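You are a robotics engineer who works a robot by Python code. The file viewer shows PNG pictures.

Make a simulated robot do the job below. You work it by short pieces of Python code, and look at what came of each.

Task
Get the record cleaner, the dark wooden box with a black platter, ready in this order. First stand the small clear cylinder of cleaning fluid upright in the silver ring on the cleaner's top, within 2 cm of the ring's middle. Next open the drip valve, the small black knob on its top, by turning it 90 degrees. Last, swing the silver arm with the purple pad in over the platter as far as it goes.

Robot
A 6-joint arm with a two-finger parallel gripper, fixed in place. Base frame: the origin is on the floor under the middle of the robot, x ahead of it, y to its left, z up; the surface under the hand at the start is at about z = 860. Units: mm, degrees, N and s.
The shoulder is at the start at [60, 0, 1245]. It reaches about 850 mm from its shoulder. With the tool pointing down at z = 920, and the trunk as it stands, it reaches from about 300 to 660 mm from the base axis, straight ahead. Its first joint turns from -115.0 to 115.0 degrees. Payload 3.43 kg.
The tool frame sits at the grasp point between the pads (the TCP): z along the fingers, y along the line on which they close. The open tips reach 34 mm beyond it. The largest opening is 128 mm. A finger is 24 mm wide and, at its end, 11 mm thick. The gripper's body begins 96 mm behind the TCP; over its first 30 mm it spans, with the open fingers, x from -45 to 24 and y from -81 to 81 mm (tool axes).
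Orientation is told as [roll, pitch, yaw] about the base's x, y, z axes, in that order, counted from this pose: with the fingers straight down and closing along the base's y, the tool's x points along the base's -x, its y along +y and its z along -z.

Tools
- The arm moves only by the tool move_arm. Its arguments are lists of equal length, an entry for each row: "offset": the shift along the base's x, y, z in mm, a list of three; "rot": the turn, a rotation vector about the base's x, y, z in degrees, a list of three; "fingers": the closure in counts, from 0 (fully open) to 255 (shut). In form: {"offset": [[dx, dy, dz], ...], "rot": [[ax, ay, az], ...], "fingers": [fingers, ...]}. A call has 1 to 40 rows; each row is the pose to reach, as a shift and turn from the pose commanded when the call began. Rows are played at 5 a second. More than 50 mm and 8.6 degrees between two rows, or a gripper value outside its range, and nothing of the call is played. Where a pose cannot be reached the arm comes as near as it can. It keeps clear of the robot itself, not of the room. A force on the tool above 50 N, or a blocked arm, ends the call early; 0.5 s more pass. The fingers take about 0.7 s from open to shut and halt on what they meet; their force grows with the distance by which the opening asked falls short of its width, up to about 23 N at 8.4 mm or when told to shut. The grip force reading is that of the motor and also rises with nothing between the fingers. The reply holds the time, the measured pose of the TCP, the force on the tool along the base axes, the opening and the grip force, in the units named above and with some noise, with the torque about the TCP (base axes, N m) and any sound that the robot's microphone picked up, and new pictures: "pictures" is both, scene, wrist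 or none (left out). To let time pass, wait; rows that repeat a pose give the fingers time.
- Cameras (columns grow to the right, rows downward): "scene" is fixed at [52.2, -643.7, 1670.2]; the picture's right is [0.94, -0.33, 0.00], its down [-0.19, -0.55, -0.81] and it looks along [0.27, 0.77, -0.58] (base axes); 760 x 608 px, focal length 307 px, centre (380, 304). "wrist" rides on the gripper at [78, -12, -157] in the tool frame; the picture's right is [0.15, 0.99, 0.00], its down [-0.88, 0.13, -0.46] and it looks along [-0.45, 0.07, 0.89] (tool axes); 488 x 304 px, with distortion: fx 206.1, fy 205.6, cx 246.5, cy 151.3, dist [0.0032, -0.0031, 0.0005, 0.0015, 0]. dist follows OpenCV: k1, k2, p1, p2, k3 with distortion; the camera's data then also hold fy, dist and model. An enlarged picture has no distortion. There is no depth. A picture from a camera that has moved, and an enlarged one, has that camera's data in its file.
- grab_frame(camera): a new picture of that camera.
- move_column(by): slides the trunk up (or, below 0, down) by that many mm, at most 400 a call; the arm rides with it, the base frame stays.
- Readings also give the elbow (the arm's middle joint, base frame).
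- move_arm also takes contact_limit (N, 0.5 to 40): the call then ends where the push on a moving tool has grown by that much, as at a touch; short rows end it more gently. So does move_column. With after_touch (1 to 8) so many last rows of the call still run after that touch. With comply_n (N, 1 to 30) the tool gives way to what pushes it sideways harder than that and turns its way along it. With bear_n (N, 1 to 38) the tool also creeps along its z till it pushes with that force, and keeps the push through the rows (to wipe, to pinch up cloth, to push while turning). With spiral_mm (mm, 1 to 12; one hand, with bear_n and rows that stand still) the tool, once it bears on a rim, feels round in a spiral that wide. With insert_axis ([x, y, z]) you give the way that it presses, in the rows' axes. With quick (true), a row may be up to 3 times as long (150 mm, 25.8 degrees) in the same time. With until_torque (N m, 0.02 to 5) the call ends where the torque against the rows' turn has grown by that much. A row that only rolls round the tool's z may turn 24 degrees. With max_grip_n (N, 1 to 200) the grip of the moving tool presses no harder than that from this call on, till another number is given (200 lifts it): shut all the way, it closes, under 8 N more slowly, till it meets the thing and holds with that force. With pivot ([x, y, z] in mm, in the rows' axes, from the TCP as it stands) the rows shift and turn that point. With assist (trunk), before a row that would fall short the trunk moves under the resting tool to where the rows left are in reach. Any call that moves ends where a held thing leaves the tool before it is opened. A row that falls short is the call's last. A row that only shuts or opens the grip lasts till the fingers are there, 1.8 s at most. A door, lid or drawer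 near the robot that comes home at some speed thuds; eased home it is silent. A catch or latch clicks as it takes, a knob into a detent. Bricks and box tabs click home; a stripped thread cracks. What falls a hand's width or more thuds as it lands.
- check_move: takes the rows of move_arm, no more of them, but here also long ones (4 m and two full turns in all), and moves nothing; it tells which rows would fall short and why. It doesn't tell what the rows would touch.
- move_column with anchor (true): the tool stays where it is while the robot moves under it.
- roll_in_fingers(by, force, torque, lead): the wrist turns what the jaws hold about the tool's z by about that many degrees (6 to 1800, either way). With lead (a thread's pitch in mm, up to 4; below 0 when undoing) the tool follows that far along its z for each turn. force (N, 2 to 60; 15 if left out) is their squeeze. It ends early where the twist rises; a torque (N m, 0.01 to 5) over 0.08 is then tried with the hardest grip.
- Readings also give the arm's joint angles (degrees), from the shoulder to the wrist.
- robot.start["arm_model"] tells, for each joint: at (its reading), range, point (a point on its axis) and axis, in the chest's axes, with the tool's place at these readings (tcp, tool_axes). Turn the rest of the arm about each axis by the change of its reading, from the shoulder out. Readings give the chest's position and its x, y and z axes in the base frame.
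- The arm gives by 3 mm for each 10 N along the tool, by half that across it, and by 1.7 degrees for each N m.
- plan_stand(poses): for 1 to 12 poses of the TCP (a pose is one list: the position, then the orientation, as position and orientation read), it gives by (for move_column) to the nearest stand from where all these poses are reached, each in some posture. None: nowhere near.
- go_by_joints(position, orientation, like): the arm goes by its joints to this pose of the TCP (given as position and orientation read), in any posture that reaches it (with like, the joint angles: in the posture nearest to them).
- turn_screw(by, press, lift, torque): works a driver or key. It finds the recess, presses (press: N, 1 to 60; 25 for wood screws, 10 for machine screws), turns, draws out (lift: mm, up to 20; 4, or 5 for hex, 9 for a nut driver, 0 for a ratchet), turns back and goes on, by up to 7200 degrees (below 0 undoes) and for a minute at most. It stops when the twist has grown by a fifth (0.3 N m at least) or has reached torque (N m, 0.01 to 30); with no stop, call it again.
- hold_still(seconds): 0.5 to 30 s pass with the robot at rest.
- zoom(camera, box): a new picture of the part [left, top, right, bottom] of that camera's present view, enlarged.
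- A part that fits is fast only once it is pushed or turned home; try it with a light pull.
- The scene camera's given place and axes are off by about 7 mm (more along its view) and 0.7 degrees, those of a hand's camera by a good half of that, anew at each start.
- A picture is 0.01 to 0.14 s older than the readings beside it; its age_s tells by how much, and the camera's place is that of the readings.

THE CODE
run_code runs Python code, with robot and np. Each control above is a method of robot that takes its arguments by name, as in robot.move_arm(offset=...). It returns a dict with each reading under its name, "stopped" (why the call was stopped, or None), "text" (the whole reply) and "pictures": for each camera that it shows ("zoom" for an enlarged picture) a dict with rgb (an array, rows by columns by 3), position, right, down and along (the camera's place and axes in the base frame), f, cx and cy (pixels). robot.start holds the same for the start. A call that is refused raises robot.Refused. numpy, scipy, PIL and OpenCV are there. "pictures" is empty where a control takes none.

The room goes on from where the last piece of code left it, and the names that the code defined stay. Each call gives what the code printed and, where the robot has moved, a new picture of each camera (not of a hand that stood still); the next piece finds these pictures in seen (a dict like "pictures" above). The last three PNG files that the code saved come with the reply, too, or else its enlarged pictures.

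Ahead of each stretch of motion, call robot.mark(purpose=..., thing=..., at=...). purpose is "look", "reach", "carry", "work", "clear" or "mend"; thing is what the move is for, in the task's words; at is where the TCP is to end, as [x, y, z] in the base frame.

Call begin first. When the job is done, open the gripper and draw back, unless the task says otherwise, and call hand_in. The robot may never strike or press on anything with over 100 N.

Request:
begin()

```text
The code runs in /workdir/runs/start0.
time: 0.0
position: [334.5, -208.6, 1288.1]
orientation: [0.0, -0.1, 0.0]
force: [-1.3, 0.7, 0.6]
ft_torque: [0.0, 0.02, 0.02]
grip_width: 127.9
grasp_force: 0.1
joint angles: [37.2, 0.9, 0.0, 96.2, 0.0, 83.0, -37.2]
elbow: [92.0, -26.8, 1540.5]
trunk travel left (down, up): [-925.0, 65.0]
chest position: [-0.4, 0.3, 1244.9]
chest axes: [[1.0, 0.0, 0.0], [0.0, 1.0, 0.0], [0.0, 0.0, 1.0]]
at 0 s; pictures: scene, wrist
```

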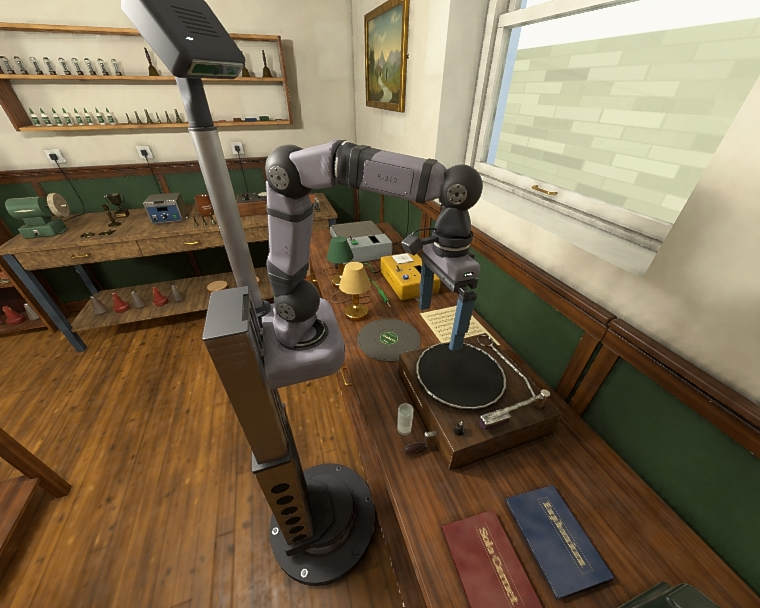

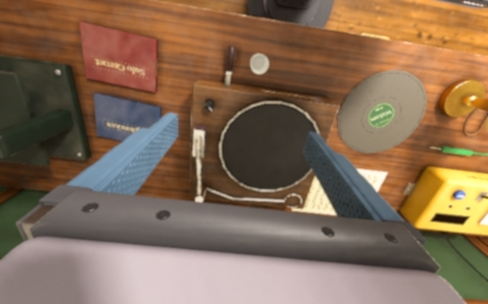

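```python
import json
print({k:(v if k!='pictures' else list(v)) for k,v in robot.start.items()})
for c,p in robot.start['pictures'].items():
    print(c,{k:v for k,v in p.items() if k!='rgb'})
from PIL import Image
def save(p,name): Image.fromarray(p['rgb']).save(name)
z1=robot.zoom(camera='scene',box=[385,320,575,472])
print(z1['text'])
z2=robot.zoom(camera='wrist',box=[170,30,350,220])
z3=robot.zoom(camera='scene',box=[390,385,490,465])
for z in (z1,z2,z3):
    print({k:v for k,v in z['pictures']['zoom'].items() if k!='rgb'}, z['pictures']['zoom']['rgb'].shape)
```

```text
{'stopped': None, 'text': 'time: 0.0\nposition: [334.5, -208.6, 1288.1]\norientation: [0.0, -0.1, 0.0]\nforce: [-1.3, 0.7, 0.6]\nft_torque: [0.0, 0.02, 0.02]\ngrip_width: 127.9\ngrasp_force: 0.1\njoint angles: [37.2, 0.9, 0.0, 96.2, 0.0, 83.0, -37.2]\nelbow: [92.0, -26.8, 1540.5]\ntrunk travel left (down, up): [-925.0, 65.0]\nchest position: [-0.4, 0.3, 1244.9]\nchest axes: [[1.0, 0.0, 0.0], [0.0, 1.0, 0.0], [0.0, 0.0, 1.0]]', 'time': 0.0, 'position': [334.5, -208.6, 1288.1], 'orientation': [0.0, -0.1, 0.0], 'force': [-1.3, 0.7, 0.6], 'ft_torque': [0.0, 0.02, 0.02], 'grip_width': 127.9, 'grasp_force': 0.1, 'joint angles': [37.2, 0.9, 0.0, 96.2, 0.0, 83.0, -37.2], 'elbow': [92.0, -26.8, 1540.5], 'trunk travel left (down, up)': [-925.0, 65.0], 'chest position': [-0.4, 0.3, 1244.9], 'chest axes': [[1.0, 0.0, 0.0], [0.0, 1.0, 0.0], [0.0, 0.0, 1.0]], 'pictures': ['scene', 'wrist'], 'arm_model': {'at': [37.22, 0.85, 0.0, 96.19, 0.0, 82.96, -37.22], 'range': [[-112.0, 112.0], [-18.0, 155.0], [0.0, 0.0], [2.0, 147.0], [-164.0, 164.0], [-115.0, 115.0], [-172.0, 172.0]], 'point': [[60.0, 0.0, -100.0], [60.0, 0.0, 0.0], [61.1, -0.8, 89.1], [91.4, -23.8, 296.4], [171.4, -84.6, 319.3], [334.3, -208.3, 294.0], [334.3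, -208.3, 224.0]], 'axis': [[0.0, 0.0, -1.0], [0.6048, 0.7964, 0.0], [0.0, 0.0, 0.0], [0.6048, 0.7964, 0.0], [0.7904, -0.6003, -0.1225], [0.6048, 0.7964, -0.0001], [0.0, -0.0001, -1.0]], 'slides': [False, False, False, False, False, False, False], 'tcp': [334.3, -208.3, 43.0], 'tool_axes': [[-1.0, 0.0, 0.0], [0.0, 1.0, -0.0001], [0.0, -0.0001, -1.0]]}}
scene {'position': array([  52.2, -643.7, 1670.2]), 'right': array([ 0.9435, -0.3314,  0.    ]), 'down': array([-0.1928, -0.549 , -0.8133]), 'along': array([ 0.2695,  0.7673, -0.5819]), 'f': 306.7, 'cx': 380.0, 'cy': 304.0, 'age_s': 0.047}
wrist {'position': array([ 256.3, -220.4, 1444.6]), 'right': array([-1.473e-01,  9.891e-01, -5.000e-04]), 'down': array([0.8805, 0.1314, 0.4555]), 'along': array([ 0.4506,  0.0666, -0.8902]), 'f': 206.1, 'cx': 246.5, 'cy': 151.3, 'fy': 205.6, 'dist': array([ 0.0032, -0.0031,  0.0005,  0.0015,  0.    ]), 'model': 'radial', 'age_s': 0.025}
4.00 times; it has an f, cx and cy of its own
{'position': array([  52.2, -643.7, 1670.2]), 'right': array([ 0.9435, -0.3314,  0.    ]), 'down': array([-0.1928, -0.549 , -0.8133]), 'along': array([ 0.2695,  0.7673, -0.5819]), 'f': 1226.9, 'cx': -20.0, 'cy': -64.0, 'age_s': 0.047} (608, 760, 3)
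{'position': array([ 256.3, -220.4, 1444.6]), 'right': array([-1.473e-01,  9.891e-01, -5.000e-04]), 'down': array([0.8805, 0.1314, 0.4555]), 'along': array([ 0.4506,  0.0666, -0.8902]), 'f': 333.3, 'cx': 222.5, 'cy': 196.8, 'age_s': 0.025} (308, 488, 3)
{'position': array([  52.2, -643.7, 1670.2]), 'right': array([ 0.9435, -0.3314,  0.    ]), 'down': array([-0.1928, -0.549 , -0.8133]), 'along': array([ 0.2695,  0.7673, -0.5819]), 'f': 2331.1, 'cx': -76.0, 'cy': -615.6, 'age_s': 0.047} (608, 760, 3)
at 0 s; pictures: 002_zoom.png, 003_zoom.png, 004_zoom.png
```

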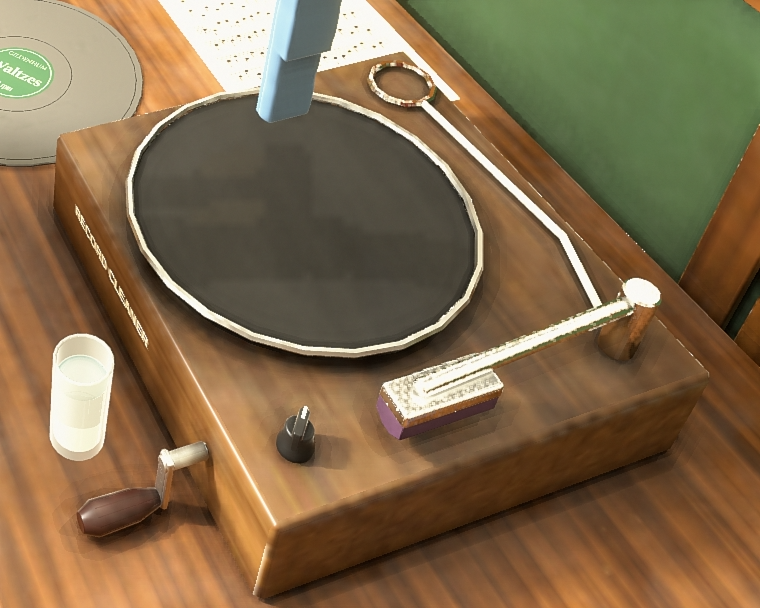

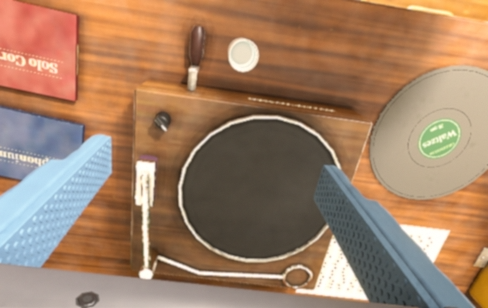

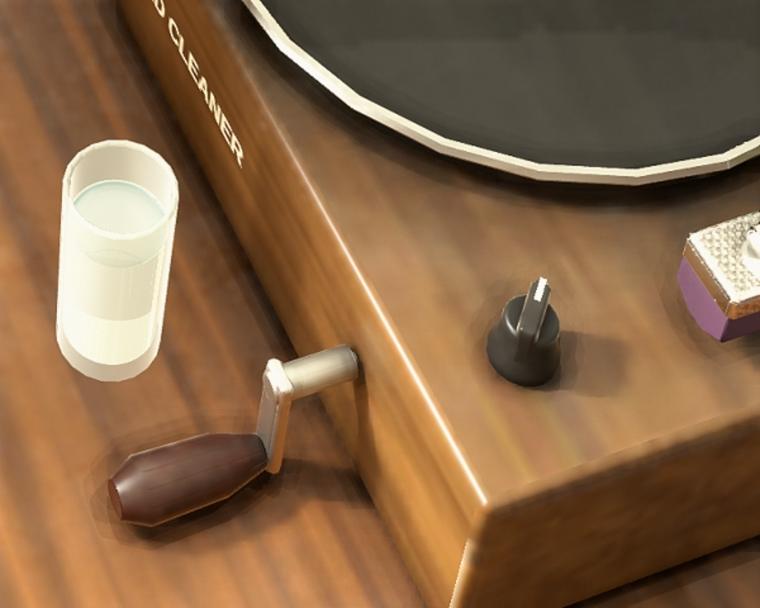

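```python
def Z(cam,box):
    return robot.zoom(camera=cam,box=box)['pictures']['zoom']
S1=z1['pictures']['zoom']; W1=z2['pictures']['zoom']; S3=z3['pictures']['zoom']
S4=Z('scene',[470,375,570,455])
S5=Z('scene',[455,320,535,384])
W2=Z('wrist',[185,35,305,125])
W3=Z('wrist',[185,125,315,215])
def up(p,name,k=2):
    im=Image.fromarray(p['rgb']); im=im.resize((im.width*k,im.height*k),Image.LANCZOS); im.save(name)
for p in (S4,S5,W2,W3): print({k:v for k,v in p.items() if k in('f','cx','cy')},p['rgb'].shape)
a=Image.new('RGB',(1520,608)); a.paste(Image.fromarray(S4['rgb']),(0,0)); a.paste(Image.fromarray(S5['rgb']),(760,0)); a.save('a.png')
up(W2,'w2.png'); up(W3,'w3.png')
```

```text
{'f': 2331.1, 'cx': -684.0, 'cy': -539.6} (608, 760, 3)
{'f': 2913.9, 'cx': -712.5, 'cy': -152.0} (608, 760, 3)
{'f': 702.8, 'cx': 249.4, 'cy': 397.9} (308, 488, 3)
{'f': 703.4, 'cx': 232.3, 'cy': 90.1} (308, 488, 3)
at 0 s; pictures: a.png, w2.png, w3.png
```

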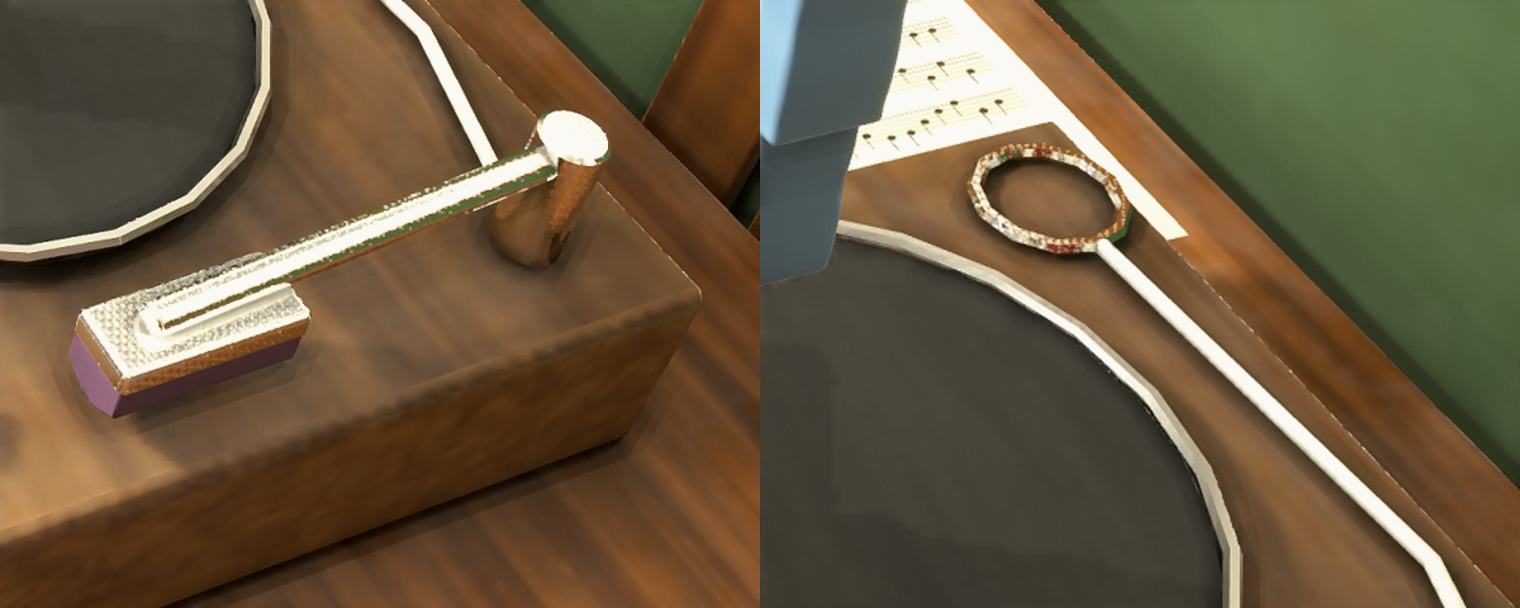

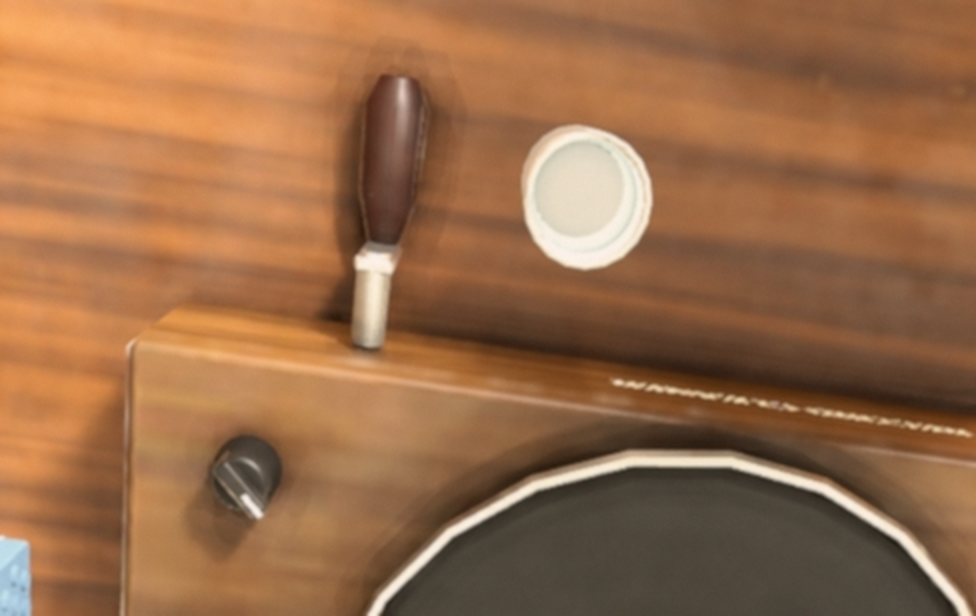

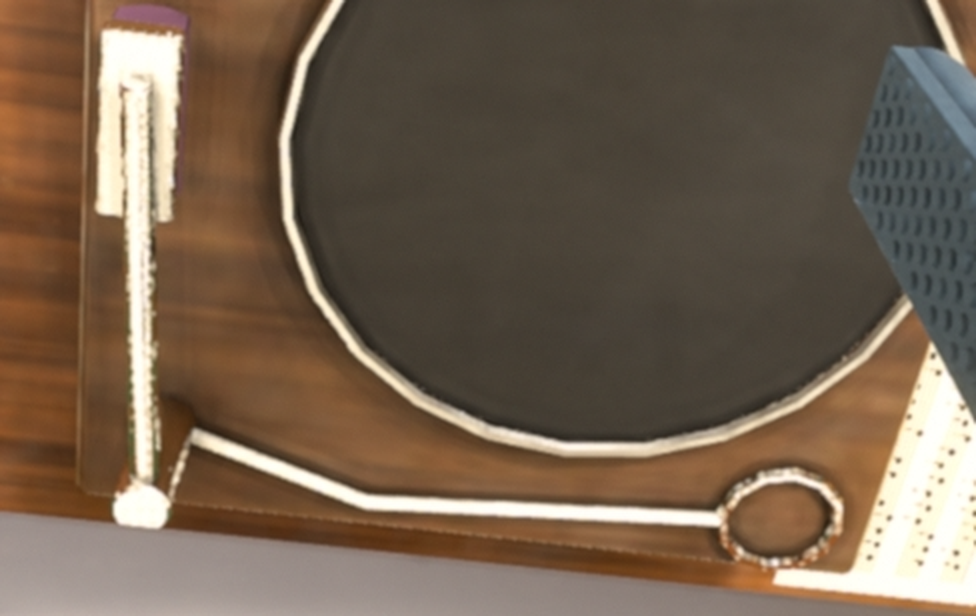

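```python
def ray(p,u,v):
    d=p['along']+p['right']*(u-p['cx'])/p['f']+p['down']*(v-p['cy'])/p['f']
    return np.array(p['position'],float), d/np.linalg.norm(d)
def tri(*obs):
    A=np.zeros((3,3));b=np.zeros(3);R=[]
    for o in obs:
        c,d=ray(*o);M=np.eye(3)-np.outer(d,d);A+=M;b+=M@c;R.append((c,M))
    x=np.linalg.solve(A,b)
    return x.round(1),[round(float(np.linalg.norm(M@(x-c))),1) for c,M in R]
def onz(p,u,v,z):
    c,d=ray(p,u,v);return (c+d*(z-c[2])/d[2]).round(1)
def proj(p,x):
    r=np.array(x,float)-p['position'];zz=r@p['along']
    return np.array([p['cx']+p['f']*(r@p['right'])/zz,p['cy']+p['f']*(r@p['down'])/zz]).round(1)
print('cyl top',tri((S3,121,190),(W2,589/2,203/2)))
print('cyl bot',tri((S3,108,338),(W2,577/2,180/2)))
print('knob tip',tri((S3,543,280),(W2,257/2,516/2)))
print('knob tail',tri((S3,528,330),(W2,220/2,462/2)))
print('knob base',tri((S3,523,350),(W2,247/2,468/2)))
print('ring',tri((S5,1048-760,197),(W3,782/2,518/2)))
print('post top',tri((S4,573,137),(W3,141/2,505/2)))
print('pad corner FL',tri((S4,122,378),(W3,102/2,30/2)))
print('pad corner FR',tri((S4,80,313),(W3,182/2,36/2)))
print('pad corner BL',tri((S4,310,316),(W3,98/2,213/2)))
print('box corner near',tri((S3,486,507),(W2,131/2,346/2)))
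print('box corner near bottom',tri((S1,258,597),(W2,177/2,307/2)))
print('box corner far',tri((S4,700,293),(W3,79/2,488/2)))
print('box corner ring',tri((S5,1053-760,122),(W3,852/2,572/2)))
print('pipe bend',tri((S5,1432-760,560),(W3,363/2,501/2)))
print('crank end',tri((S3,113,498),(W2,399/2,76/2)))
print('cyl bottom on860',onz(S3,108,338,860),onz(W2,577/2,180/2,860))
```

```text
cyl top (array([ 287.8, -186.3,  951.7]), [0.3, 0.3])
cyl bot (array([ 286.8, -186.1,  860.1]), [0.2, 0.2])
knob tip (array([ 398.1, -281.7,  978.7]), [1.0, 1.0])
knob tail (array([ 382.8, -295.5,  978.2]), [0.1, 0.1])
knob base (array([ 389.3, -289.7,  954.7]), [0.6, 0.6])
ring (array([663.6, -12.8, 940.4]), [1.0, 1.0])
post top (array([ 641.7, -293.7, 1003.7]), [0.7, 0.7])
pad corner FL (array([ 443.4, -316.8,  994.9]), [1.8, 1.8])
pad corner FR (array([ 444.4, -290.6,  992.1]), [0.3, 0.3])
pad corner BL (array([ 516.6, -316.8,  992.5]), [1.4, 1.4])
box corner near (array([ 353.1, -331.4,  950.5]), [2.1, 2.1])
box corner near bottom (array([ 352.3, -332.6,  868.6]), [1.9, 1.9])
box corner far (array([ 687.5, -331.5,  943.8]), [1.4, 1.4])
box corner ring (array([702.1,  34.6, 926.9]), [1.1, 1.1])
pipe bend (array([ 671.8, -204.6,  950. ]), [0.7, 0.7])
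crank end (array([ 260.1, -255.4,  880.9]), [1.5, 1.5])
cyl bottom on860 [ 287.  -186.1  860. ] [ 286.7 -186.   860. ]
at 0 s; pictures: none, as the robot has not moved
```

```python
from scipy.spatial.transform import Rotation as Ro
from scipy.interpolate import CubicSpline
cur=robot.start
def show(r):
    print({k:r[k] for k in ('time','position','orientation','force','ft_torque','grip_width','grasp_force','stopped','joint angles') if k in r})
def mj(n):
    t=np.arange(1,n+1)/n
    return 0.5-0.5*np.cos(np.pi*t)
def rows_line(d,n,f0,f1,rot=(0,0,0)):
    s=mj(n)
    return dict(offset=[(np.array(d,float)*k).round(2).tolist() for k in s],rot=[(np.array(rot,float)*k).round(3).tolist() for k in s],fingers=[int(round(f0+(f1-f0)*k)) for k in s])
p0=np.array(cur['position'])
pts=[[287,-186,1030],[287,-186,928],[287,-186,1080],[660,-13,1080],[660,-13,1018],[660,-13,1110]]
print(robot.check_move(offset=[(np.array(p)-p0).tolist() for p in pts],rot=[[0,0,0]]*len(pts),fingers=[110]*len(pts))['text'])
```

```text
would fall short: row 6 (row 6: the arm is stretched; short by 35.0 mm and 0.0 degrees; the last pose is in reach with the trunk moved by 50.0 mm; with assist the robot looks for a place from which the rows are in reach)
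at 0 s; pictures: scene, wrist
```

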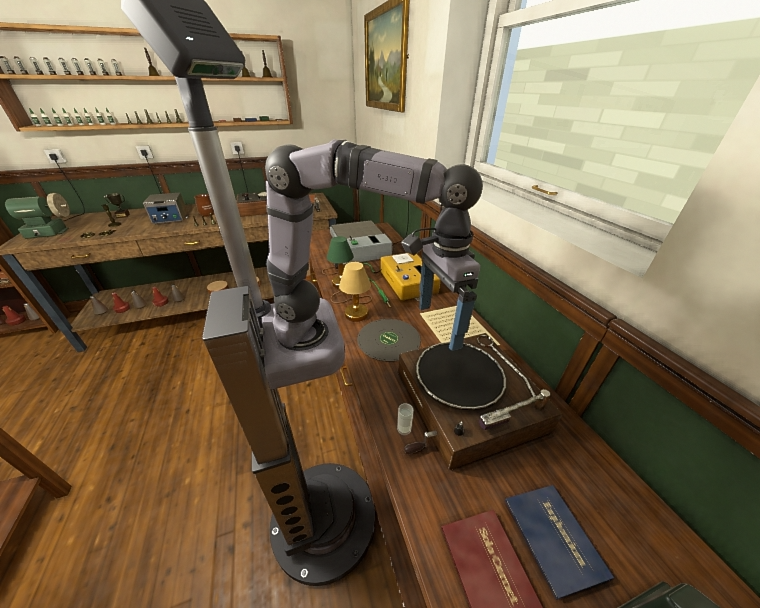

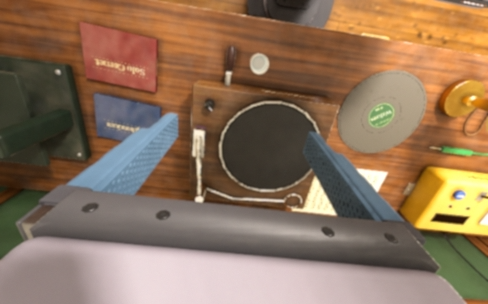

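```python
pts=[[275,-186,1010],[287,-186,928],[287,-186,1070],[660,-13,1070],[660,-13,1018],[640,-13,1110]]
print(robot.check_move(offset=[(np.array(p)-p0).tolist() for p in pts],rot=[[0,-15,0]]*len(pts),fingers=[110]*len(pts))['text'])
R=rows_line(np.array([272,-186,1015])-p0,10,0,105,(0,-15,0))
print(robot.check_move(**R)['text'])
```

```text
every row is in reach
every row is in reach
at 0 s; pictures: scene, wrist
```

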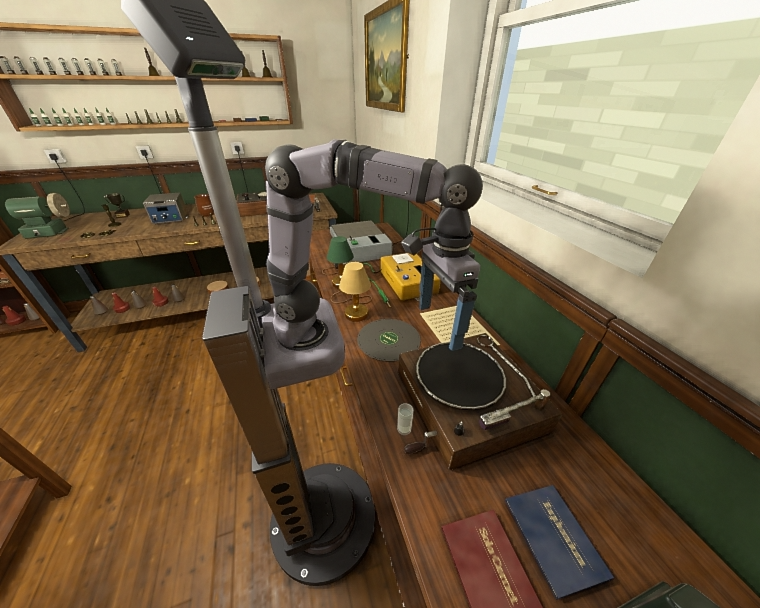

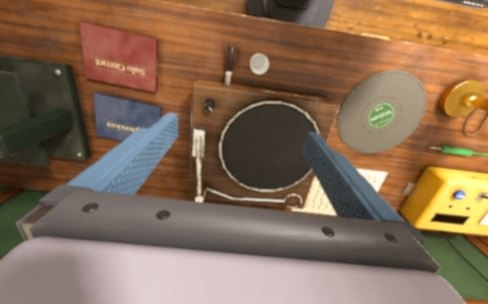

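```python
robot.mark(purpose='reach',thing='small clear cylinder of cleaning fluid',at=[284,-186,928])
cur=robot.move_arm(**R); show(cur)
W4=Z('wrist',[180,70,340,200]); up(W4,'w4.png')
print({k:v for k,v in W4.items() if k!='rgb'})
print(proj(W4,[287.8,-186.3,951.7])*2,proj(W4,[287,-186,860])*2)
```

```text
{'time': 2.8, 'position': [272.4, -188.0, 1015.4], 'orientation': [0.1, -14.8, -0.1], 'force': [0.4, 0.3, -0.8], 'ft_torque': [0.04, 0.0, -0.01], 'grip_width': 75.3, 'grasp_force': 0.0, 'stopped': None, 'joint angles': [51.7, 12.0, 0.0, 146.5, 44.0, 16.9, -93.5]}
{'position': array([ 156.8, -198.7, 1147.3]), 'right': array([-0.139 ,  0.9897, -0.0347]), 'down': array([0.7364, 0.1267, 0.6646]), 'along': array([ 0.662 ,  0.0668, -0.7465]), 'f': 487.1, 'cx': 212.4, 'cy': 192.8, 'age_s': 0.027}
[428.4 252.4] [439.2  83.6]
at 3 s; pictures: scene, wrist, w4.png
```

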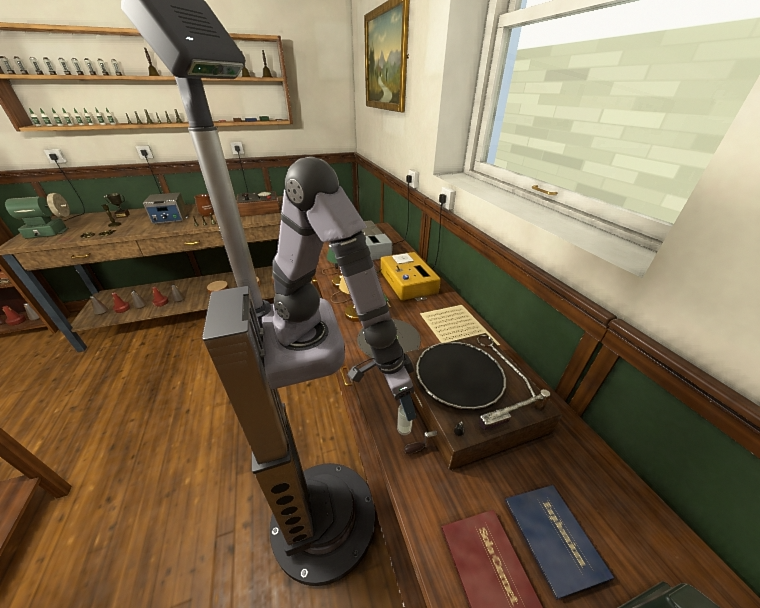

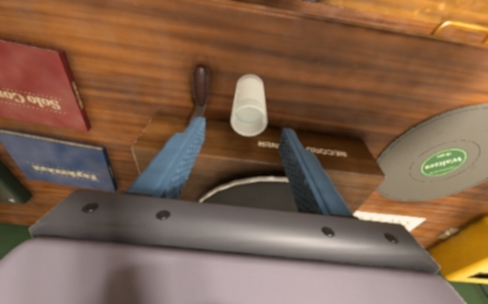

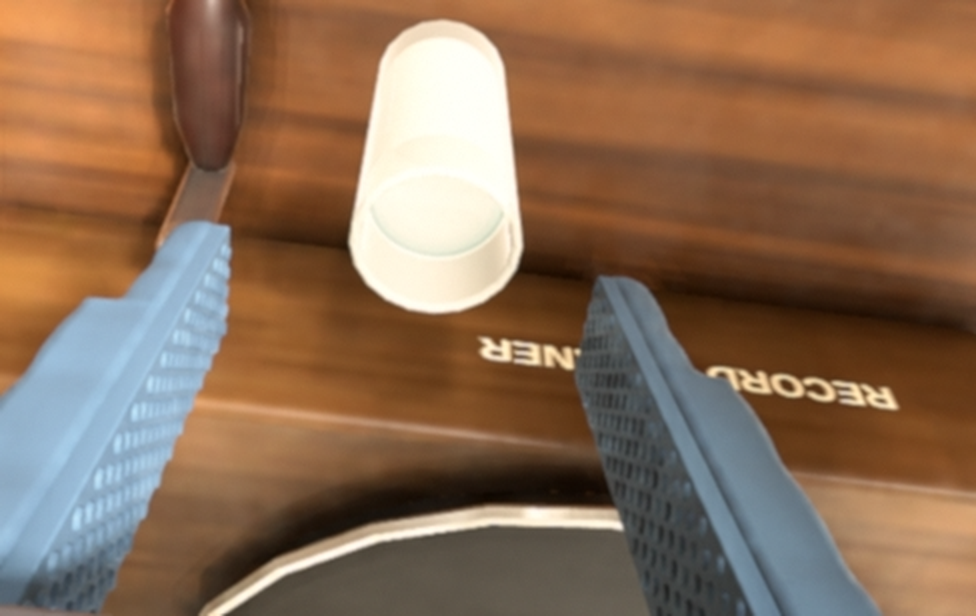

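```python
print(tri((S3,121,190),(W2,589/2,203/2),(W4,436/2,242/2)))
print(tri((W2,589/2,203/2),(W4,436/2,242/2)))
print(tri((S3,108,338),(W2,577/2,180/2),(W4,442/2,75/2)))
print(onz(W4,436/2,242/2,952),onz(W4,442/2,75/2,860))
def toolR(o): return Ro.from_euler('xyz',o,degrees=True).as_matrix()@np.diag([-1,1,-1])
T=toolR(cur['orientation']);P=np.array(cur['position'])
for y in (-37.6,37.6):
    for x in (12,-12): print(x,y,proj(W4,P+T@[x,y,34])*2)
print('dia',172/2/487.1*((np.array([287,-186,952])-W4['position'])@W4['along']))
S6=Z('scene',[365,365,465,445])
for y in (-37.6,37.6):
    for x in (12,-12): print(x,y,proj(S6,P+T@[x,y,34]))
save(S6,'s6.png')
```

```text
(array([ 287.9, -185.1,  948.4]), [1.0, 1.2, 1.1])
(array([ 288.5, -185.2,  945.7]), [0.7, 0.7])
(array([ 286.6, -185.4,  857.4]), [1.2, 0.5, 1.3])
[ 284.4 -184.9  952. ] [ 284.1 -185.6  860. ]
12 -37.6 [245.8 228. ]
-12 -37.6 [238.8 334.8]
12 37.6 [607.2 278.4]
-12 37.6 [582.2 380.2]
dia 41.10771927735578
12 -37.6 [312.  402.7]
-12 -37.6 [376.5 371.7]
12 37.6 [229.4 228.1]
-12 37.6 [289.8 199.8]
at 3 s; pictures: s6.png
```

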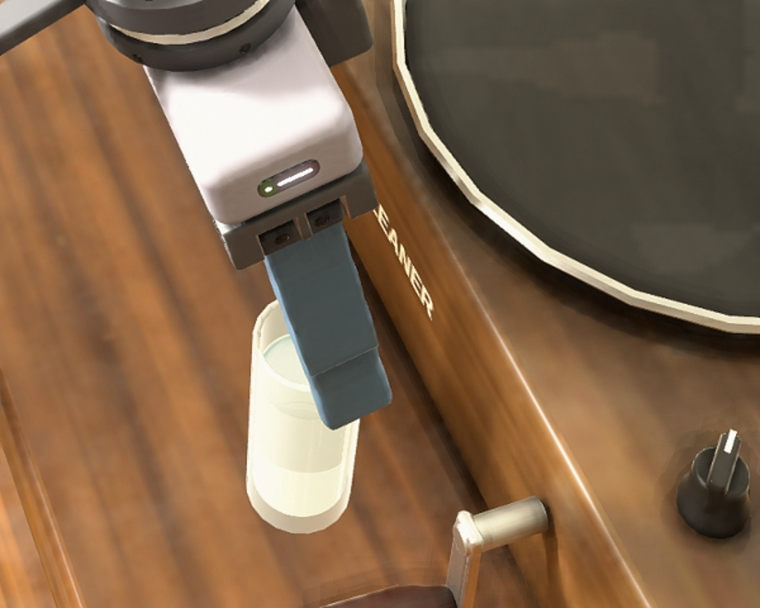

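```python
d=np.array([285,-184,928])-np.array([272.2,-187,1015.2])
R=rows_line(d,6,105,105)
cur=robot.move_arm(**R); show(cur)
cur=robot.move_arm(offset=[[0,0,0]],rot=[[0,0,0]],fingers=[255],max_grip_n=16); show(cur)
W5=Z('wrist',[170,60,330,200]); up(W5,'w5.png')
S7=Z('scene',[365,375,465,455]); save(S7,'s7.png')
```

```text
{'time': 4.4, 'position': [285.5, -184.8, 926.5], 'orientation': [0.1, -15.1, -0.1], 'force': [-0.8, 0.1, 0.6], 'ft_torque': [0.01, -0.03, 0.03], 'grip_width': 75.3, 'grasp_force': 0.0, 'stopped': None, 'joint angles': [49.1, 34.3, 0.0, 143.3, 123.4, 13.7, -172.2]}
{'time': 6.4, 'position': [286.1, -184.1, 927.8], 'orientation': [0.0, -15.2, 0.0], 'force': [0.1, -0.1, -0.3], 'ft_torque': [-0.01, 0.01, 0.0], 'grip_width': 38.3, 'grasp_force': 14.0, 'stopped': None, 'joint angles': [49.1, 34.1, 0.0, 143.4, 122.9, 13.7, -171.8]}
at 6 s; pictures: scene, wrist, w5.png, s7.png
```

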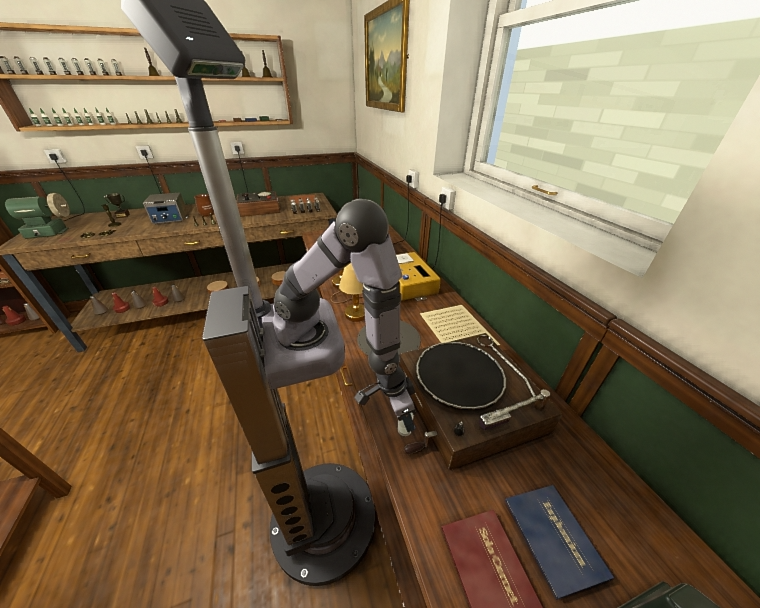

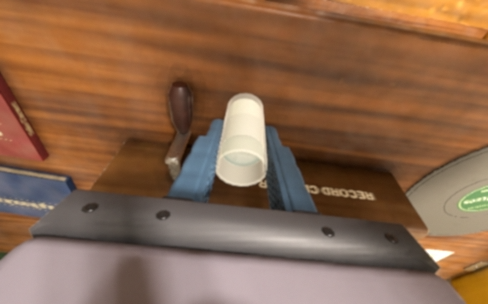

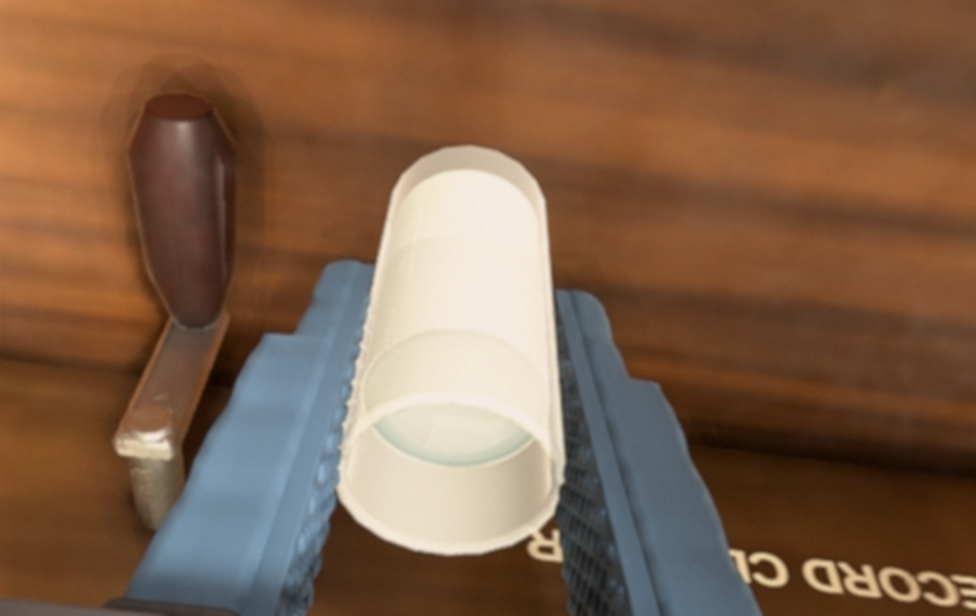

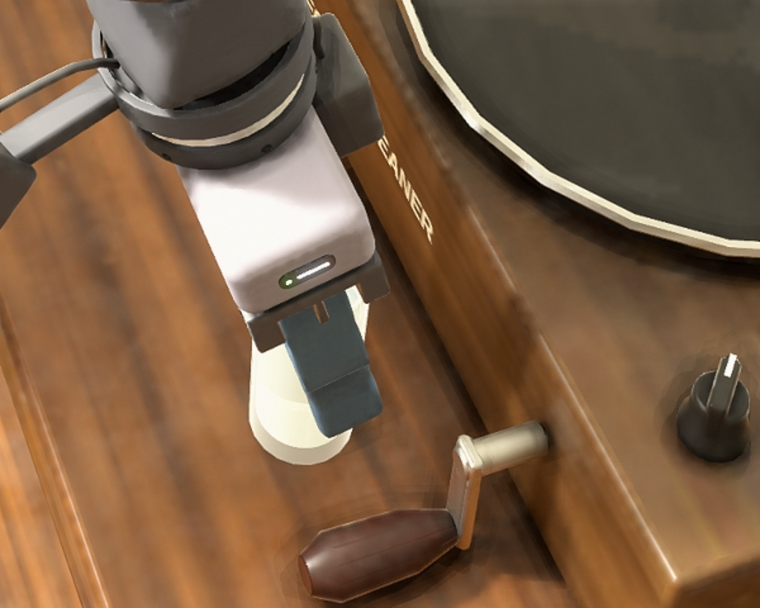

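```python
print(onz(S5,288,197,953),onz(W3,391,259,953),onz(S5,288,197,947),onz(W3,391,259,947))
print('platter rim',tri((S1,305,354),(W2,366/2,616/2)))
Pg=np.array(cur['position']); Tg=toolR(cur['orientation'])
def path(wps,n,ease=True):
    from scipy.interpolate import PchipInterpolator as PI
    w=np.array(wps,float); s=np.r_[0,np.cumsum(np.linalg.norm(np.diff(w[:,:3],axis=0),axis=1))]
    return PI(s,w)(mj(n)*s[-1])
base=np.array([285.6,-184,928])
pp=path([base,[287,-184,990],[298,-181,1045],[345,-160,1070],[480,-95,1072],[620,-32,1066],[653,-16,1054]],24)
off=(pp-base).round(2); print(np.linalg.norm(np.diff(np.vstack([[0,0,0],off]),axis=0),axis=1).round(0)); print(pp.round(0)[:12])
R=dict(offset=off.tolist(),rot=[[0,0,0]]*len(off),fingers=[255]*len(off))
print(robot.check_move(**R)['text'])
```

```text
[654.4 -23.2 953. ] [652.1 -18.1 953. ] [659.4 -18.  947. ] [657.  -15.7 947. ]
platter rim (array([ 428.3, -241.2,  967.9]), [4.7, 4.7])
[ 2.  7. 11. 15. 19. 23. 28. 23. 33. 32. 33. 34. 34. 34. 32. 31. 28. 25.
 22. 18. 15. 11.  7.  2.]
[[ 286. -184.  930.]
 [ 286. -184.  937.]
 [ 286. -184.  948.]
 [ 286. -184.  963.]
 [ 287. -184.  982.]
 [ 288. -184. 1005.]
 [ 293. -182. 1032.]
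 [ 303. -179. 1052.]
 [ 330. -167. 1067.]
 [ 359. -153. 1070.]
 [ 389. -139. 1071.]
 [ 419. -124. 1072.]]
every row is in reach
at 6 s; pictures: scene, wrist
```

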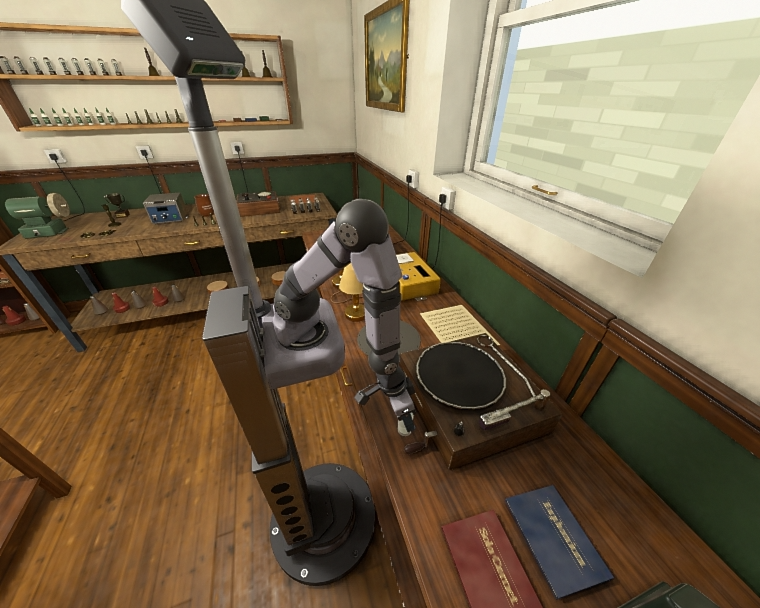

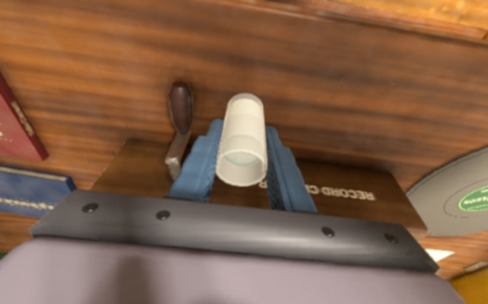

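```python
robot.mark(purpose='carry',thing='small clear cylinder of cleaning fluid',at=[654,-16,1018])
cur=robot.move_arm(**R); show(cur); print(cur['text'])
W6=Z('wrist',[195,55,295,135]); up(W6,'w6.png')
S8=Z('scene',[445,295,535,367]); save(S8,'s8.png')
```

```text
{'time': 11.6, 'position': [651.6, -14.7, 1052.8], 'orientation': [0.0, -15.1, 0.0], 'force': [-0.5, 0.2, -0.8], 'ft_torque': [0.05, -0.05, -0.02], 'grip_width': 38.3, 'grasp_force': 13.8, 'stopped': None, 'joint angles': [1.7, 48.5, 0.0, 71.2, 0.7, 45.1, -2.1]}
time: 11.6
position: [651.6, -14.7, 1052.8]
orientation: [0.0, -15.1, 0.0]
force: [-0.5, 0.2, -0.8]
ft_torque: [0.05, -0.05, -0.02]
grip_width: 38.3
grasp_force: 13.8
joint angles: [1.7, 48.5, 0.0, 71.2, 0.7, 45.1, -2.1]
elbow: [302.2, -7.8, 1415.1]
joints allow a turn about the tool's z of: [170.0, -170.0]
trunk travel left (down, up): [-925.0, 65.0]
chest position: [-0.4, 0.3, 1244.9]
chest axes: [[1.0, 0.0, 0.0], [0.0, 1.0, 0.0], [0.0, 0.0, 1.0]]
at 12 s; pictures: scene, wrist, w6.png, s8.png
```

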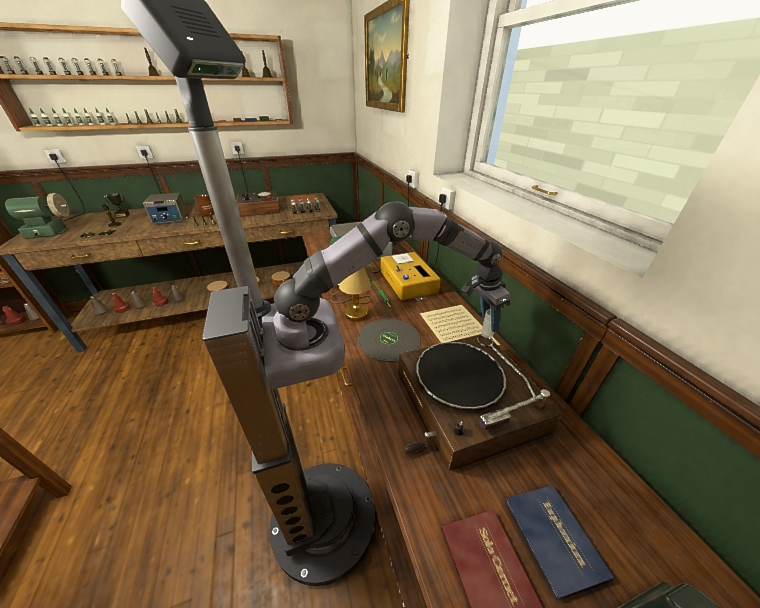

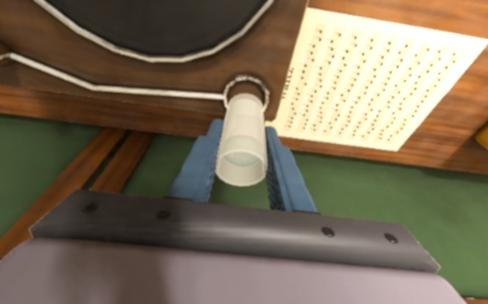

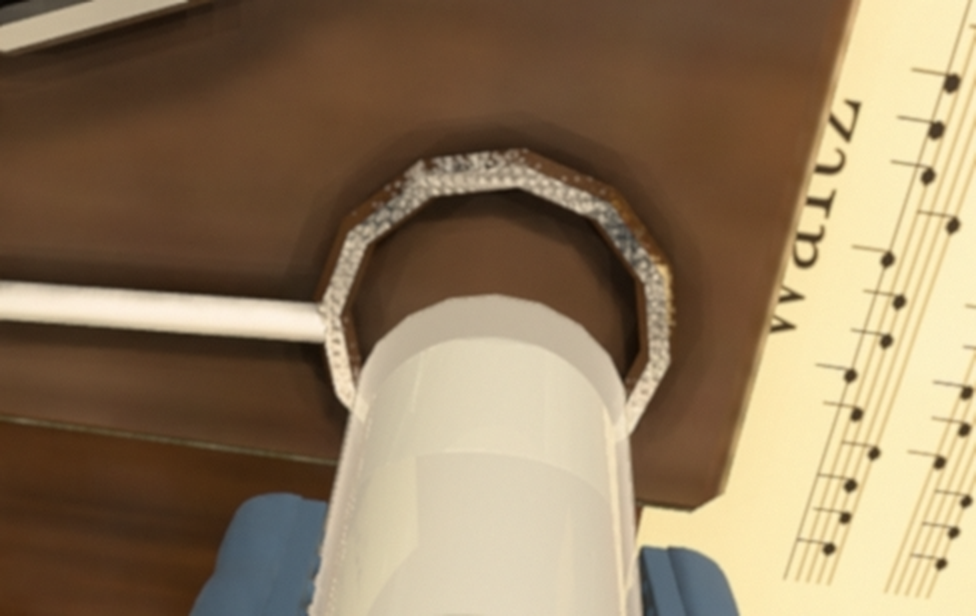

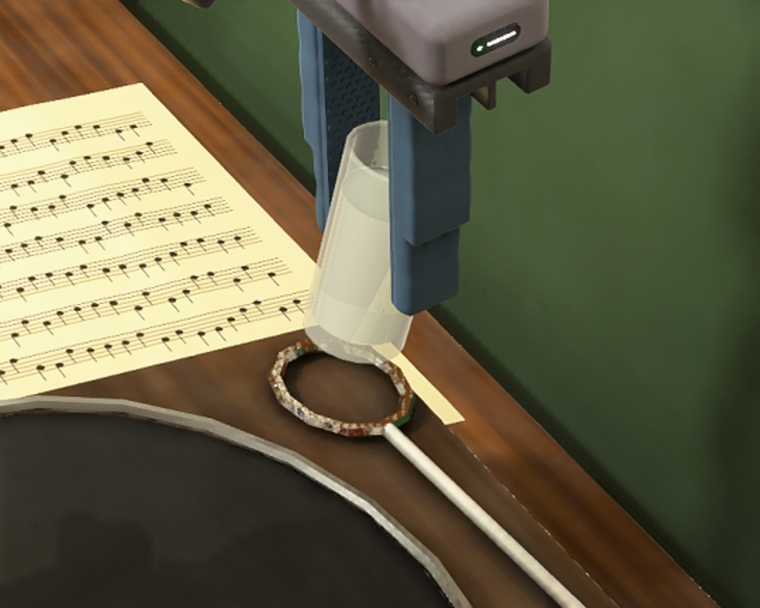

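```python
from scipy.optimize import least_squares
def circ(p,pts,z,k=1):
    X=np.array([onz(p,u/k,v/k,z)[:2] for u,v in pts])
    r=least_squares(lambda a:np.linalg.norm(X-a[:2],axis=1)-a[2],[*X.mean(0),20]);return r.x.round(1),np.abs(r.fun).max().round(1)
ringW=[(346,395),(333,315),(355,240),(425,185),(520,178),(605,212),(655,280),(658,360),(634,418)]
ringS=[(274,375),(283,356),(303,345),(385,362),(404,382),(409,402),(398,420),(372,427),(335,423),(303,411),(282,394)]
cylW=[(358,375),(383,336),(415,311),(455,297),(497,294),(545,305),(585,328),(615,368)]
cylS=[(304,320),(311,340),(330,354),(358,362),(385,360),(401,350)]
for z in (940,945,950,955,960): print('ring',z,circ(W6,ringW,z,2),circ(S8,ringS,z))
for z in (975,980,985,990): print('cyl',z,circ(W6,cylW,z,2),circ(S8,cylS,z))
print(tri((W6,497/2,325/2),(W3,391,259)),tri((W6,497/2,325/2),(S8,341,385)))
print('pipe joint',tri((W6,322/2,322/2),(W3,720/2,518/2)),tri((W6,322/2,322/2),(S8,388,427)))
```

```text
ring 940 (array([664.1, -17.9,  28.1]), np.float64(0.6)) (array([666.6, -11. ,  26.5]), np.float64(1.3))
ring 945 (array([661.4, -18.1,  27.5]), np.float64(0.6)) (array([662.4, -15.3,  26.3]), np.float64(1.3))
ring 950 (array([658.8, -18.3,  26.9]), np.float64(0.6)) (array([658.1, -19.6,  26.1]), np.float64(1.3))
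ring 955 (array([656.2, -18.4,  26.4]), np.float64(0.6)) (array([653.9, -24. ,  25.9]), np.float64(1.3))
ring 960 (array([653.5, -18.6,  25.8]), np.float64(0.6)) (array([649.7, -28.3,  25.7]), np.float64(1.3))
cyl 975 (array([659.4, -18.1,  20.7]), np.float64(0.2)) (array([660.7, -15.6,  19.6]), np.float64(0.2))
cyl 980 (array([656.5, -18.3,  20.1]), np.float64(0.1)) (array([656.3, -20.1,  19.4]), np.float64(0.2))
cyl 985 (array([653.5, -18.5,  19.7]), np.float64(0.2)) (array([652. , -24.6,  19.3]), np.float64(0.1))
cyl 990 (array([650.6, -18.7,  19.2]), np.float64(0.1)) (array([647.6, -29.1,  19.2]), np.float64(0.2))
(array([655. , -17.8, 950.9]), [1.2, 1.2]) (array([658.2, -18.5, 948.3]), [0.7, 0.7])
pipe joint (array([658.5, -45.5, 951.8]), [1.1, 1.1]) (array([661.4, -46.4, 948.8]), [0.2, 0.2])
at 12 s; pictures: none, as the robot has not moved
```

```python
zs=[-4,-9,-14,-19,-24,-28,-31,-33,-34.5,-36,-37.5,-39,-40.5,-42,-43.5]
off=[[2.6*min(1,(i+1)/3),0.4*min(1,(i+1)/3),z] for i,z in enumerate(zs)]
cur=robot.move_arm(offset=off,rot=[[0,0,0]]*len(off),fingers=[255]*len(off),contact_limit=3); show(cur)
W7=Z('wrist',[195,65,295,145]); up(W7,'w7.png')
S9=Z('scene',[445,295,535,367]); save(S9,'s9.png')
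```

```text
{'time': 14.4, 'position': [655.9, -14.5, 1017.2], 'orientation': [0.0, -15.2, 0.0], 'force': [0.5, -0.6, 0.3], 'ft_torque': [0.01, -0.03, 0.0], 'grip_width': 38.3, 'grasp_force': 13.4, 'stopped': "stopped in row 11: the force on the tool changed by as much as was asked; the commanded pose now lies on the row's line, as far along as the tool got", 'joint angles': [1.5, 52.5, 0.0, 70.9, 0.6, 41.3, -2.0]}
at 14 s; pictures: scene, wrist, w7.png, s9.png
```

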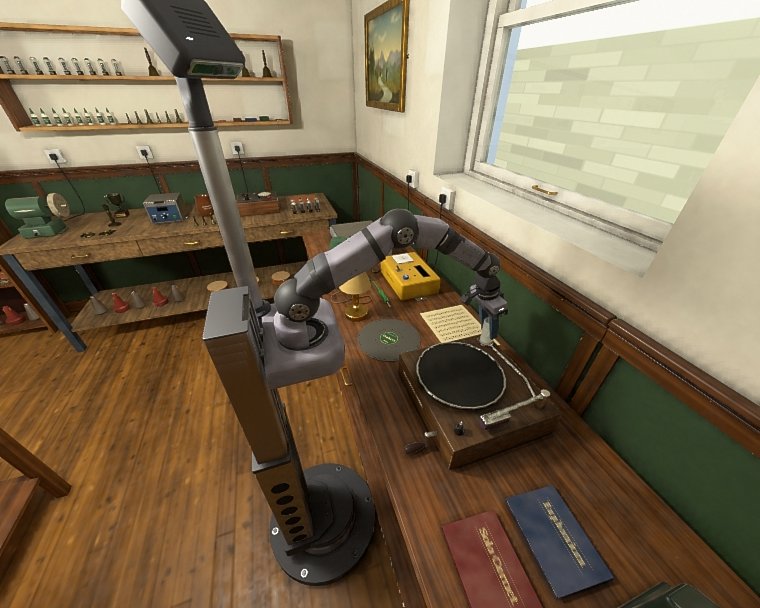

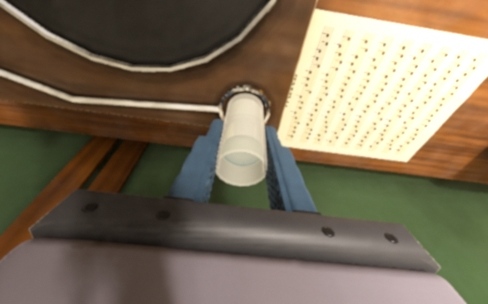

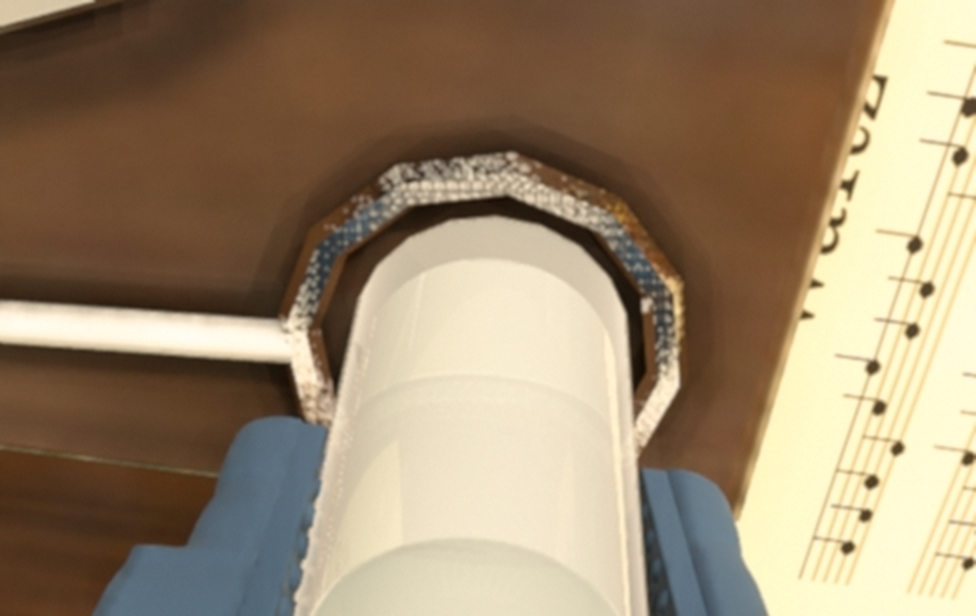

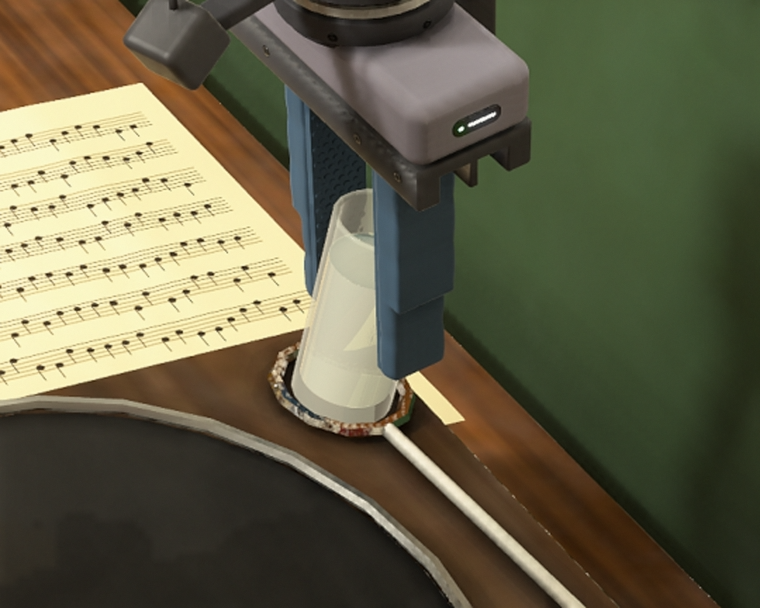

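```python
robot.mark(purpose='clear',thing='small clear cylinder of cleaning fluid',at=[622,-15,1085])
P=np.array(cur['position'])
R=rows_line([-34,0,68],5,110,110)
R={'offset':[[0,0,0]]+R['offset'],'rot':[[0,0,0]]+R['rot'],'fingers':[110]+R['fingers']}
cur=robot.move_arm(**R); show(cur)
W8=Z('wrist',[195,45,295,135])
S10=Z('scene',[445,295,535,367]); save(S10,'s10.png')
def rows_to(cur,wps,o_end,n,f0,f1):
    P=np.array(cur['position']); pp=path([P]+list(wps),n)
    rv=(Ro.from_euler('xyz',o_end,degrees=True)*Ro.from_euler('xyz',cur['orientation'],degrees=True).inv()).as_rotvec(degrees=True)
    s=mj(n)
    return dict(offset=(pp-P).round(2).tolist(),rot=[(rv*k).round(3).tolist() for k in s],fingers=[int(round(f0+(f1-f0)*k)) for k in s])
R=rows_to(cur,[[520,-135,1092],[420,-255,1075],[389,-288,1045]],[0,0,43],14,110,180)
print(robot.check_move(**R)['text'])
robot.mark(purpose='reach',thing='drip valve knob',at=[389,-288,1002])
cur=robot.move_arm(**R); show(cur); print(cur['text'])
W9=Z('wrist',[195,70,295,150]); up(W9,'w9.png')
S11=Z('scene',[420,375,520,455]); save(S11,'s11.png')
```

```text
{'time': 16.2, 'position': [619.3, -14.3, 1087.0], 'orientation': [0.0, -15.3, 0.0], 'force': [0.6, 1.1, -0.7], 'ft_torque': [0.02, 0.0, -0.02], 'grip_width': 72.5, 'grasp_force': 0.1, 'stopped': None, 'joint angles': [1.7, 39.2, 0.0, 81.3, 0.7, 44.2, -2.1]}
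every row is in reach
{'time': 19.5, 'position': [389.4, -290.1, 1044.0], 'orientation': [-0.2, 0.1, 42.8], 'force': [-0.3, 0.2, 0.4], 'ft_torque': [0.0, -0.02, 0.0], 'grip_width': 38.6, 'grasp_force': 0.0, 'stopped': None, 'joint angles': [41.3, 33.1, 0.0, 99.6, -0.2, 47.1, -84.1]}
time: 19.5
position: [389.4, -290.1, 1044.0]
orientation: [-0.2, 0.1, 42.8]
force: [-0.3, 0.2, 0.4]
ft_torque: [0.0, -0.02, 0.0]
grip_width: 38.6
grasp_force: 0.0
joint angles: [41.3, 33.1, 0.0, 99.6, -0.2, 47.1, -84.1]
elbow: [202.7, -127.4, 1475.5]
joints allow a turn about the tool's z of: [250.0, -90.0]
trunk travel left (down, up): [-925.0, 65.0]
chest position: [-0.3, 0.2, 1244.9]
chest axes: [[1.0, 0.0, -0.0001], [0.0, 1.0, 0.0001], [0.0001, -0.0001, 1.0]]
at 19 s; pictures: scene, wrist, s10.png, w9.png, s11.png
```

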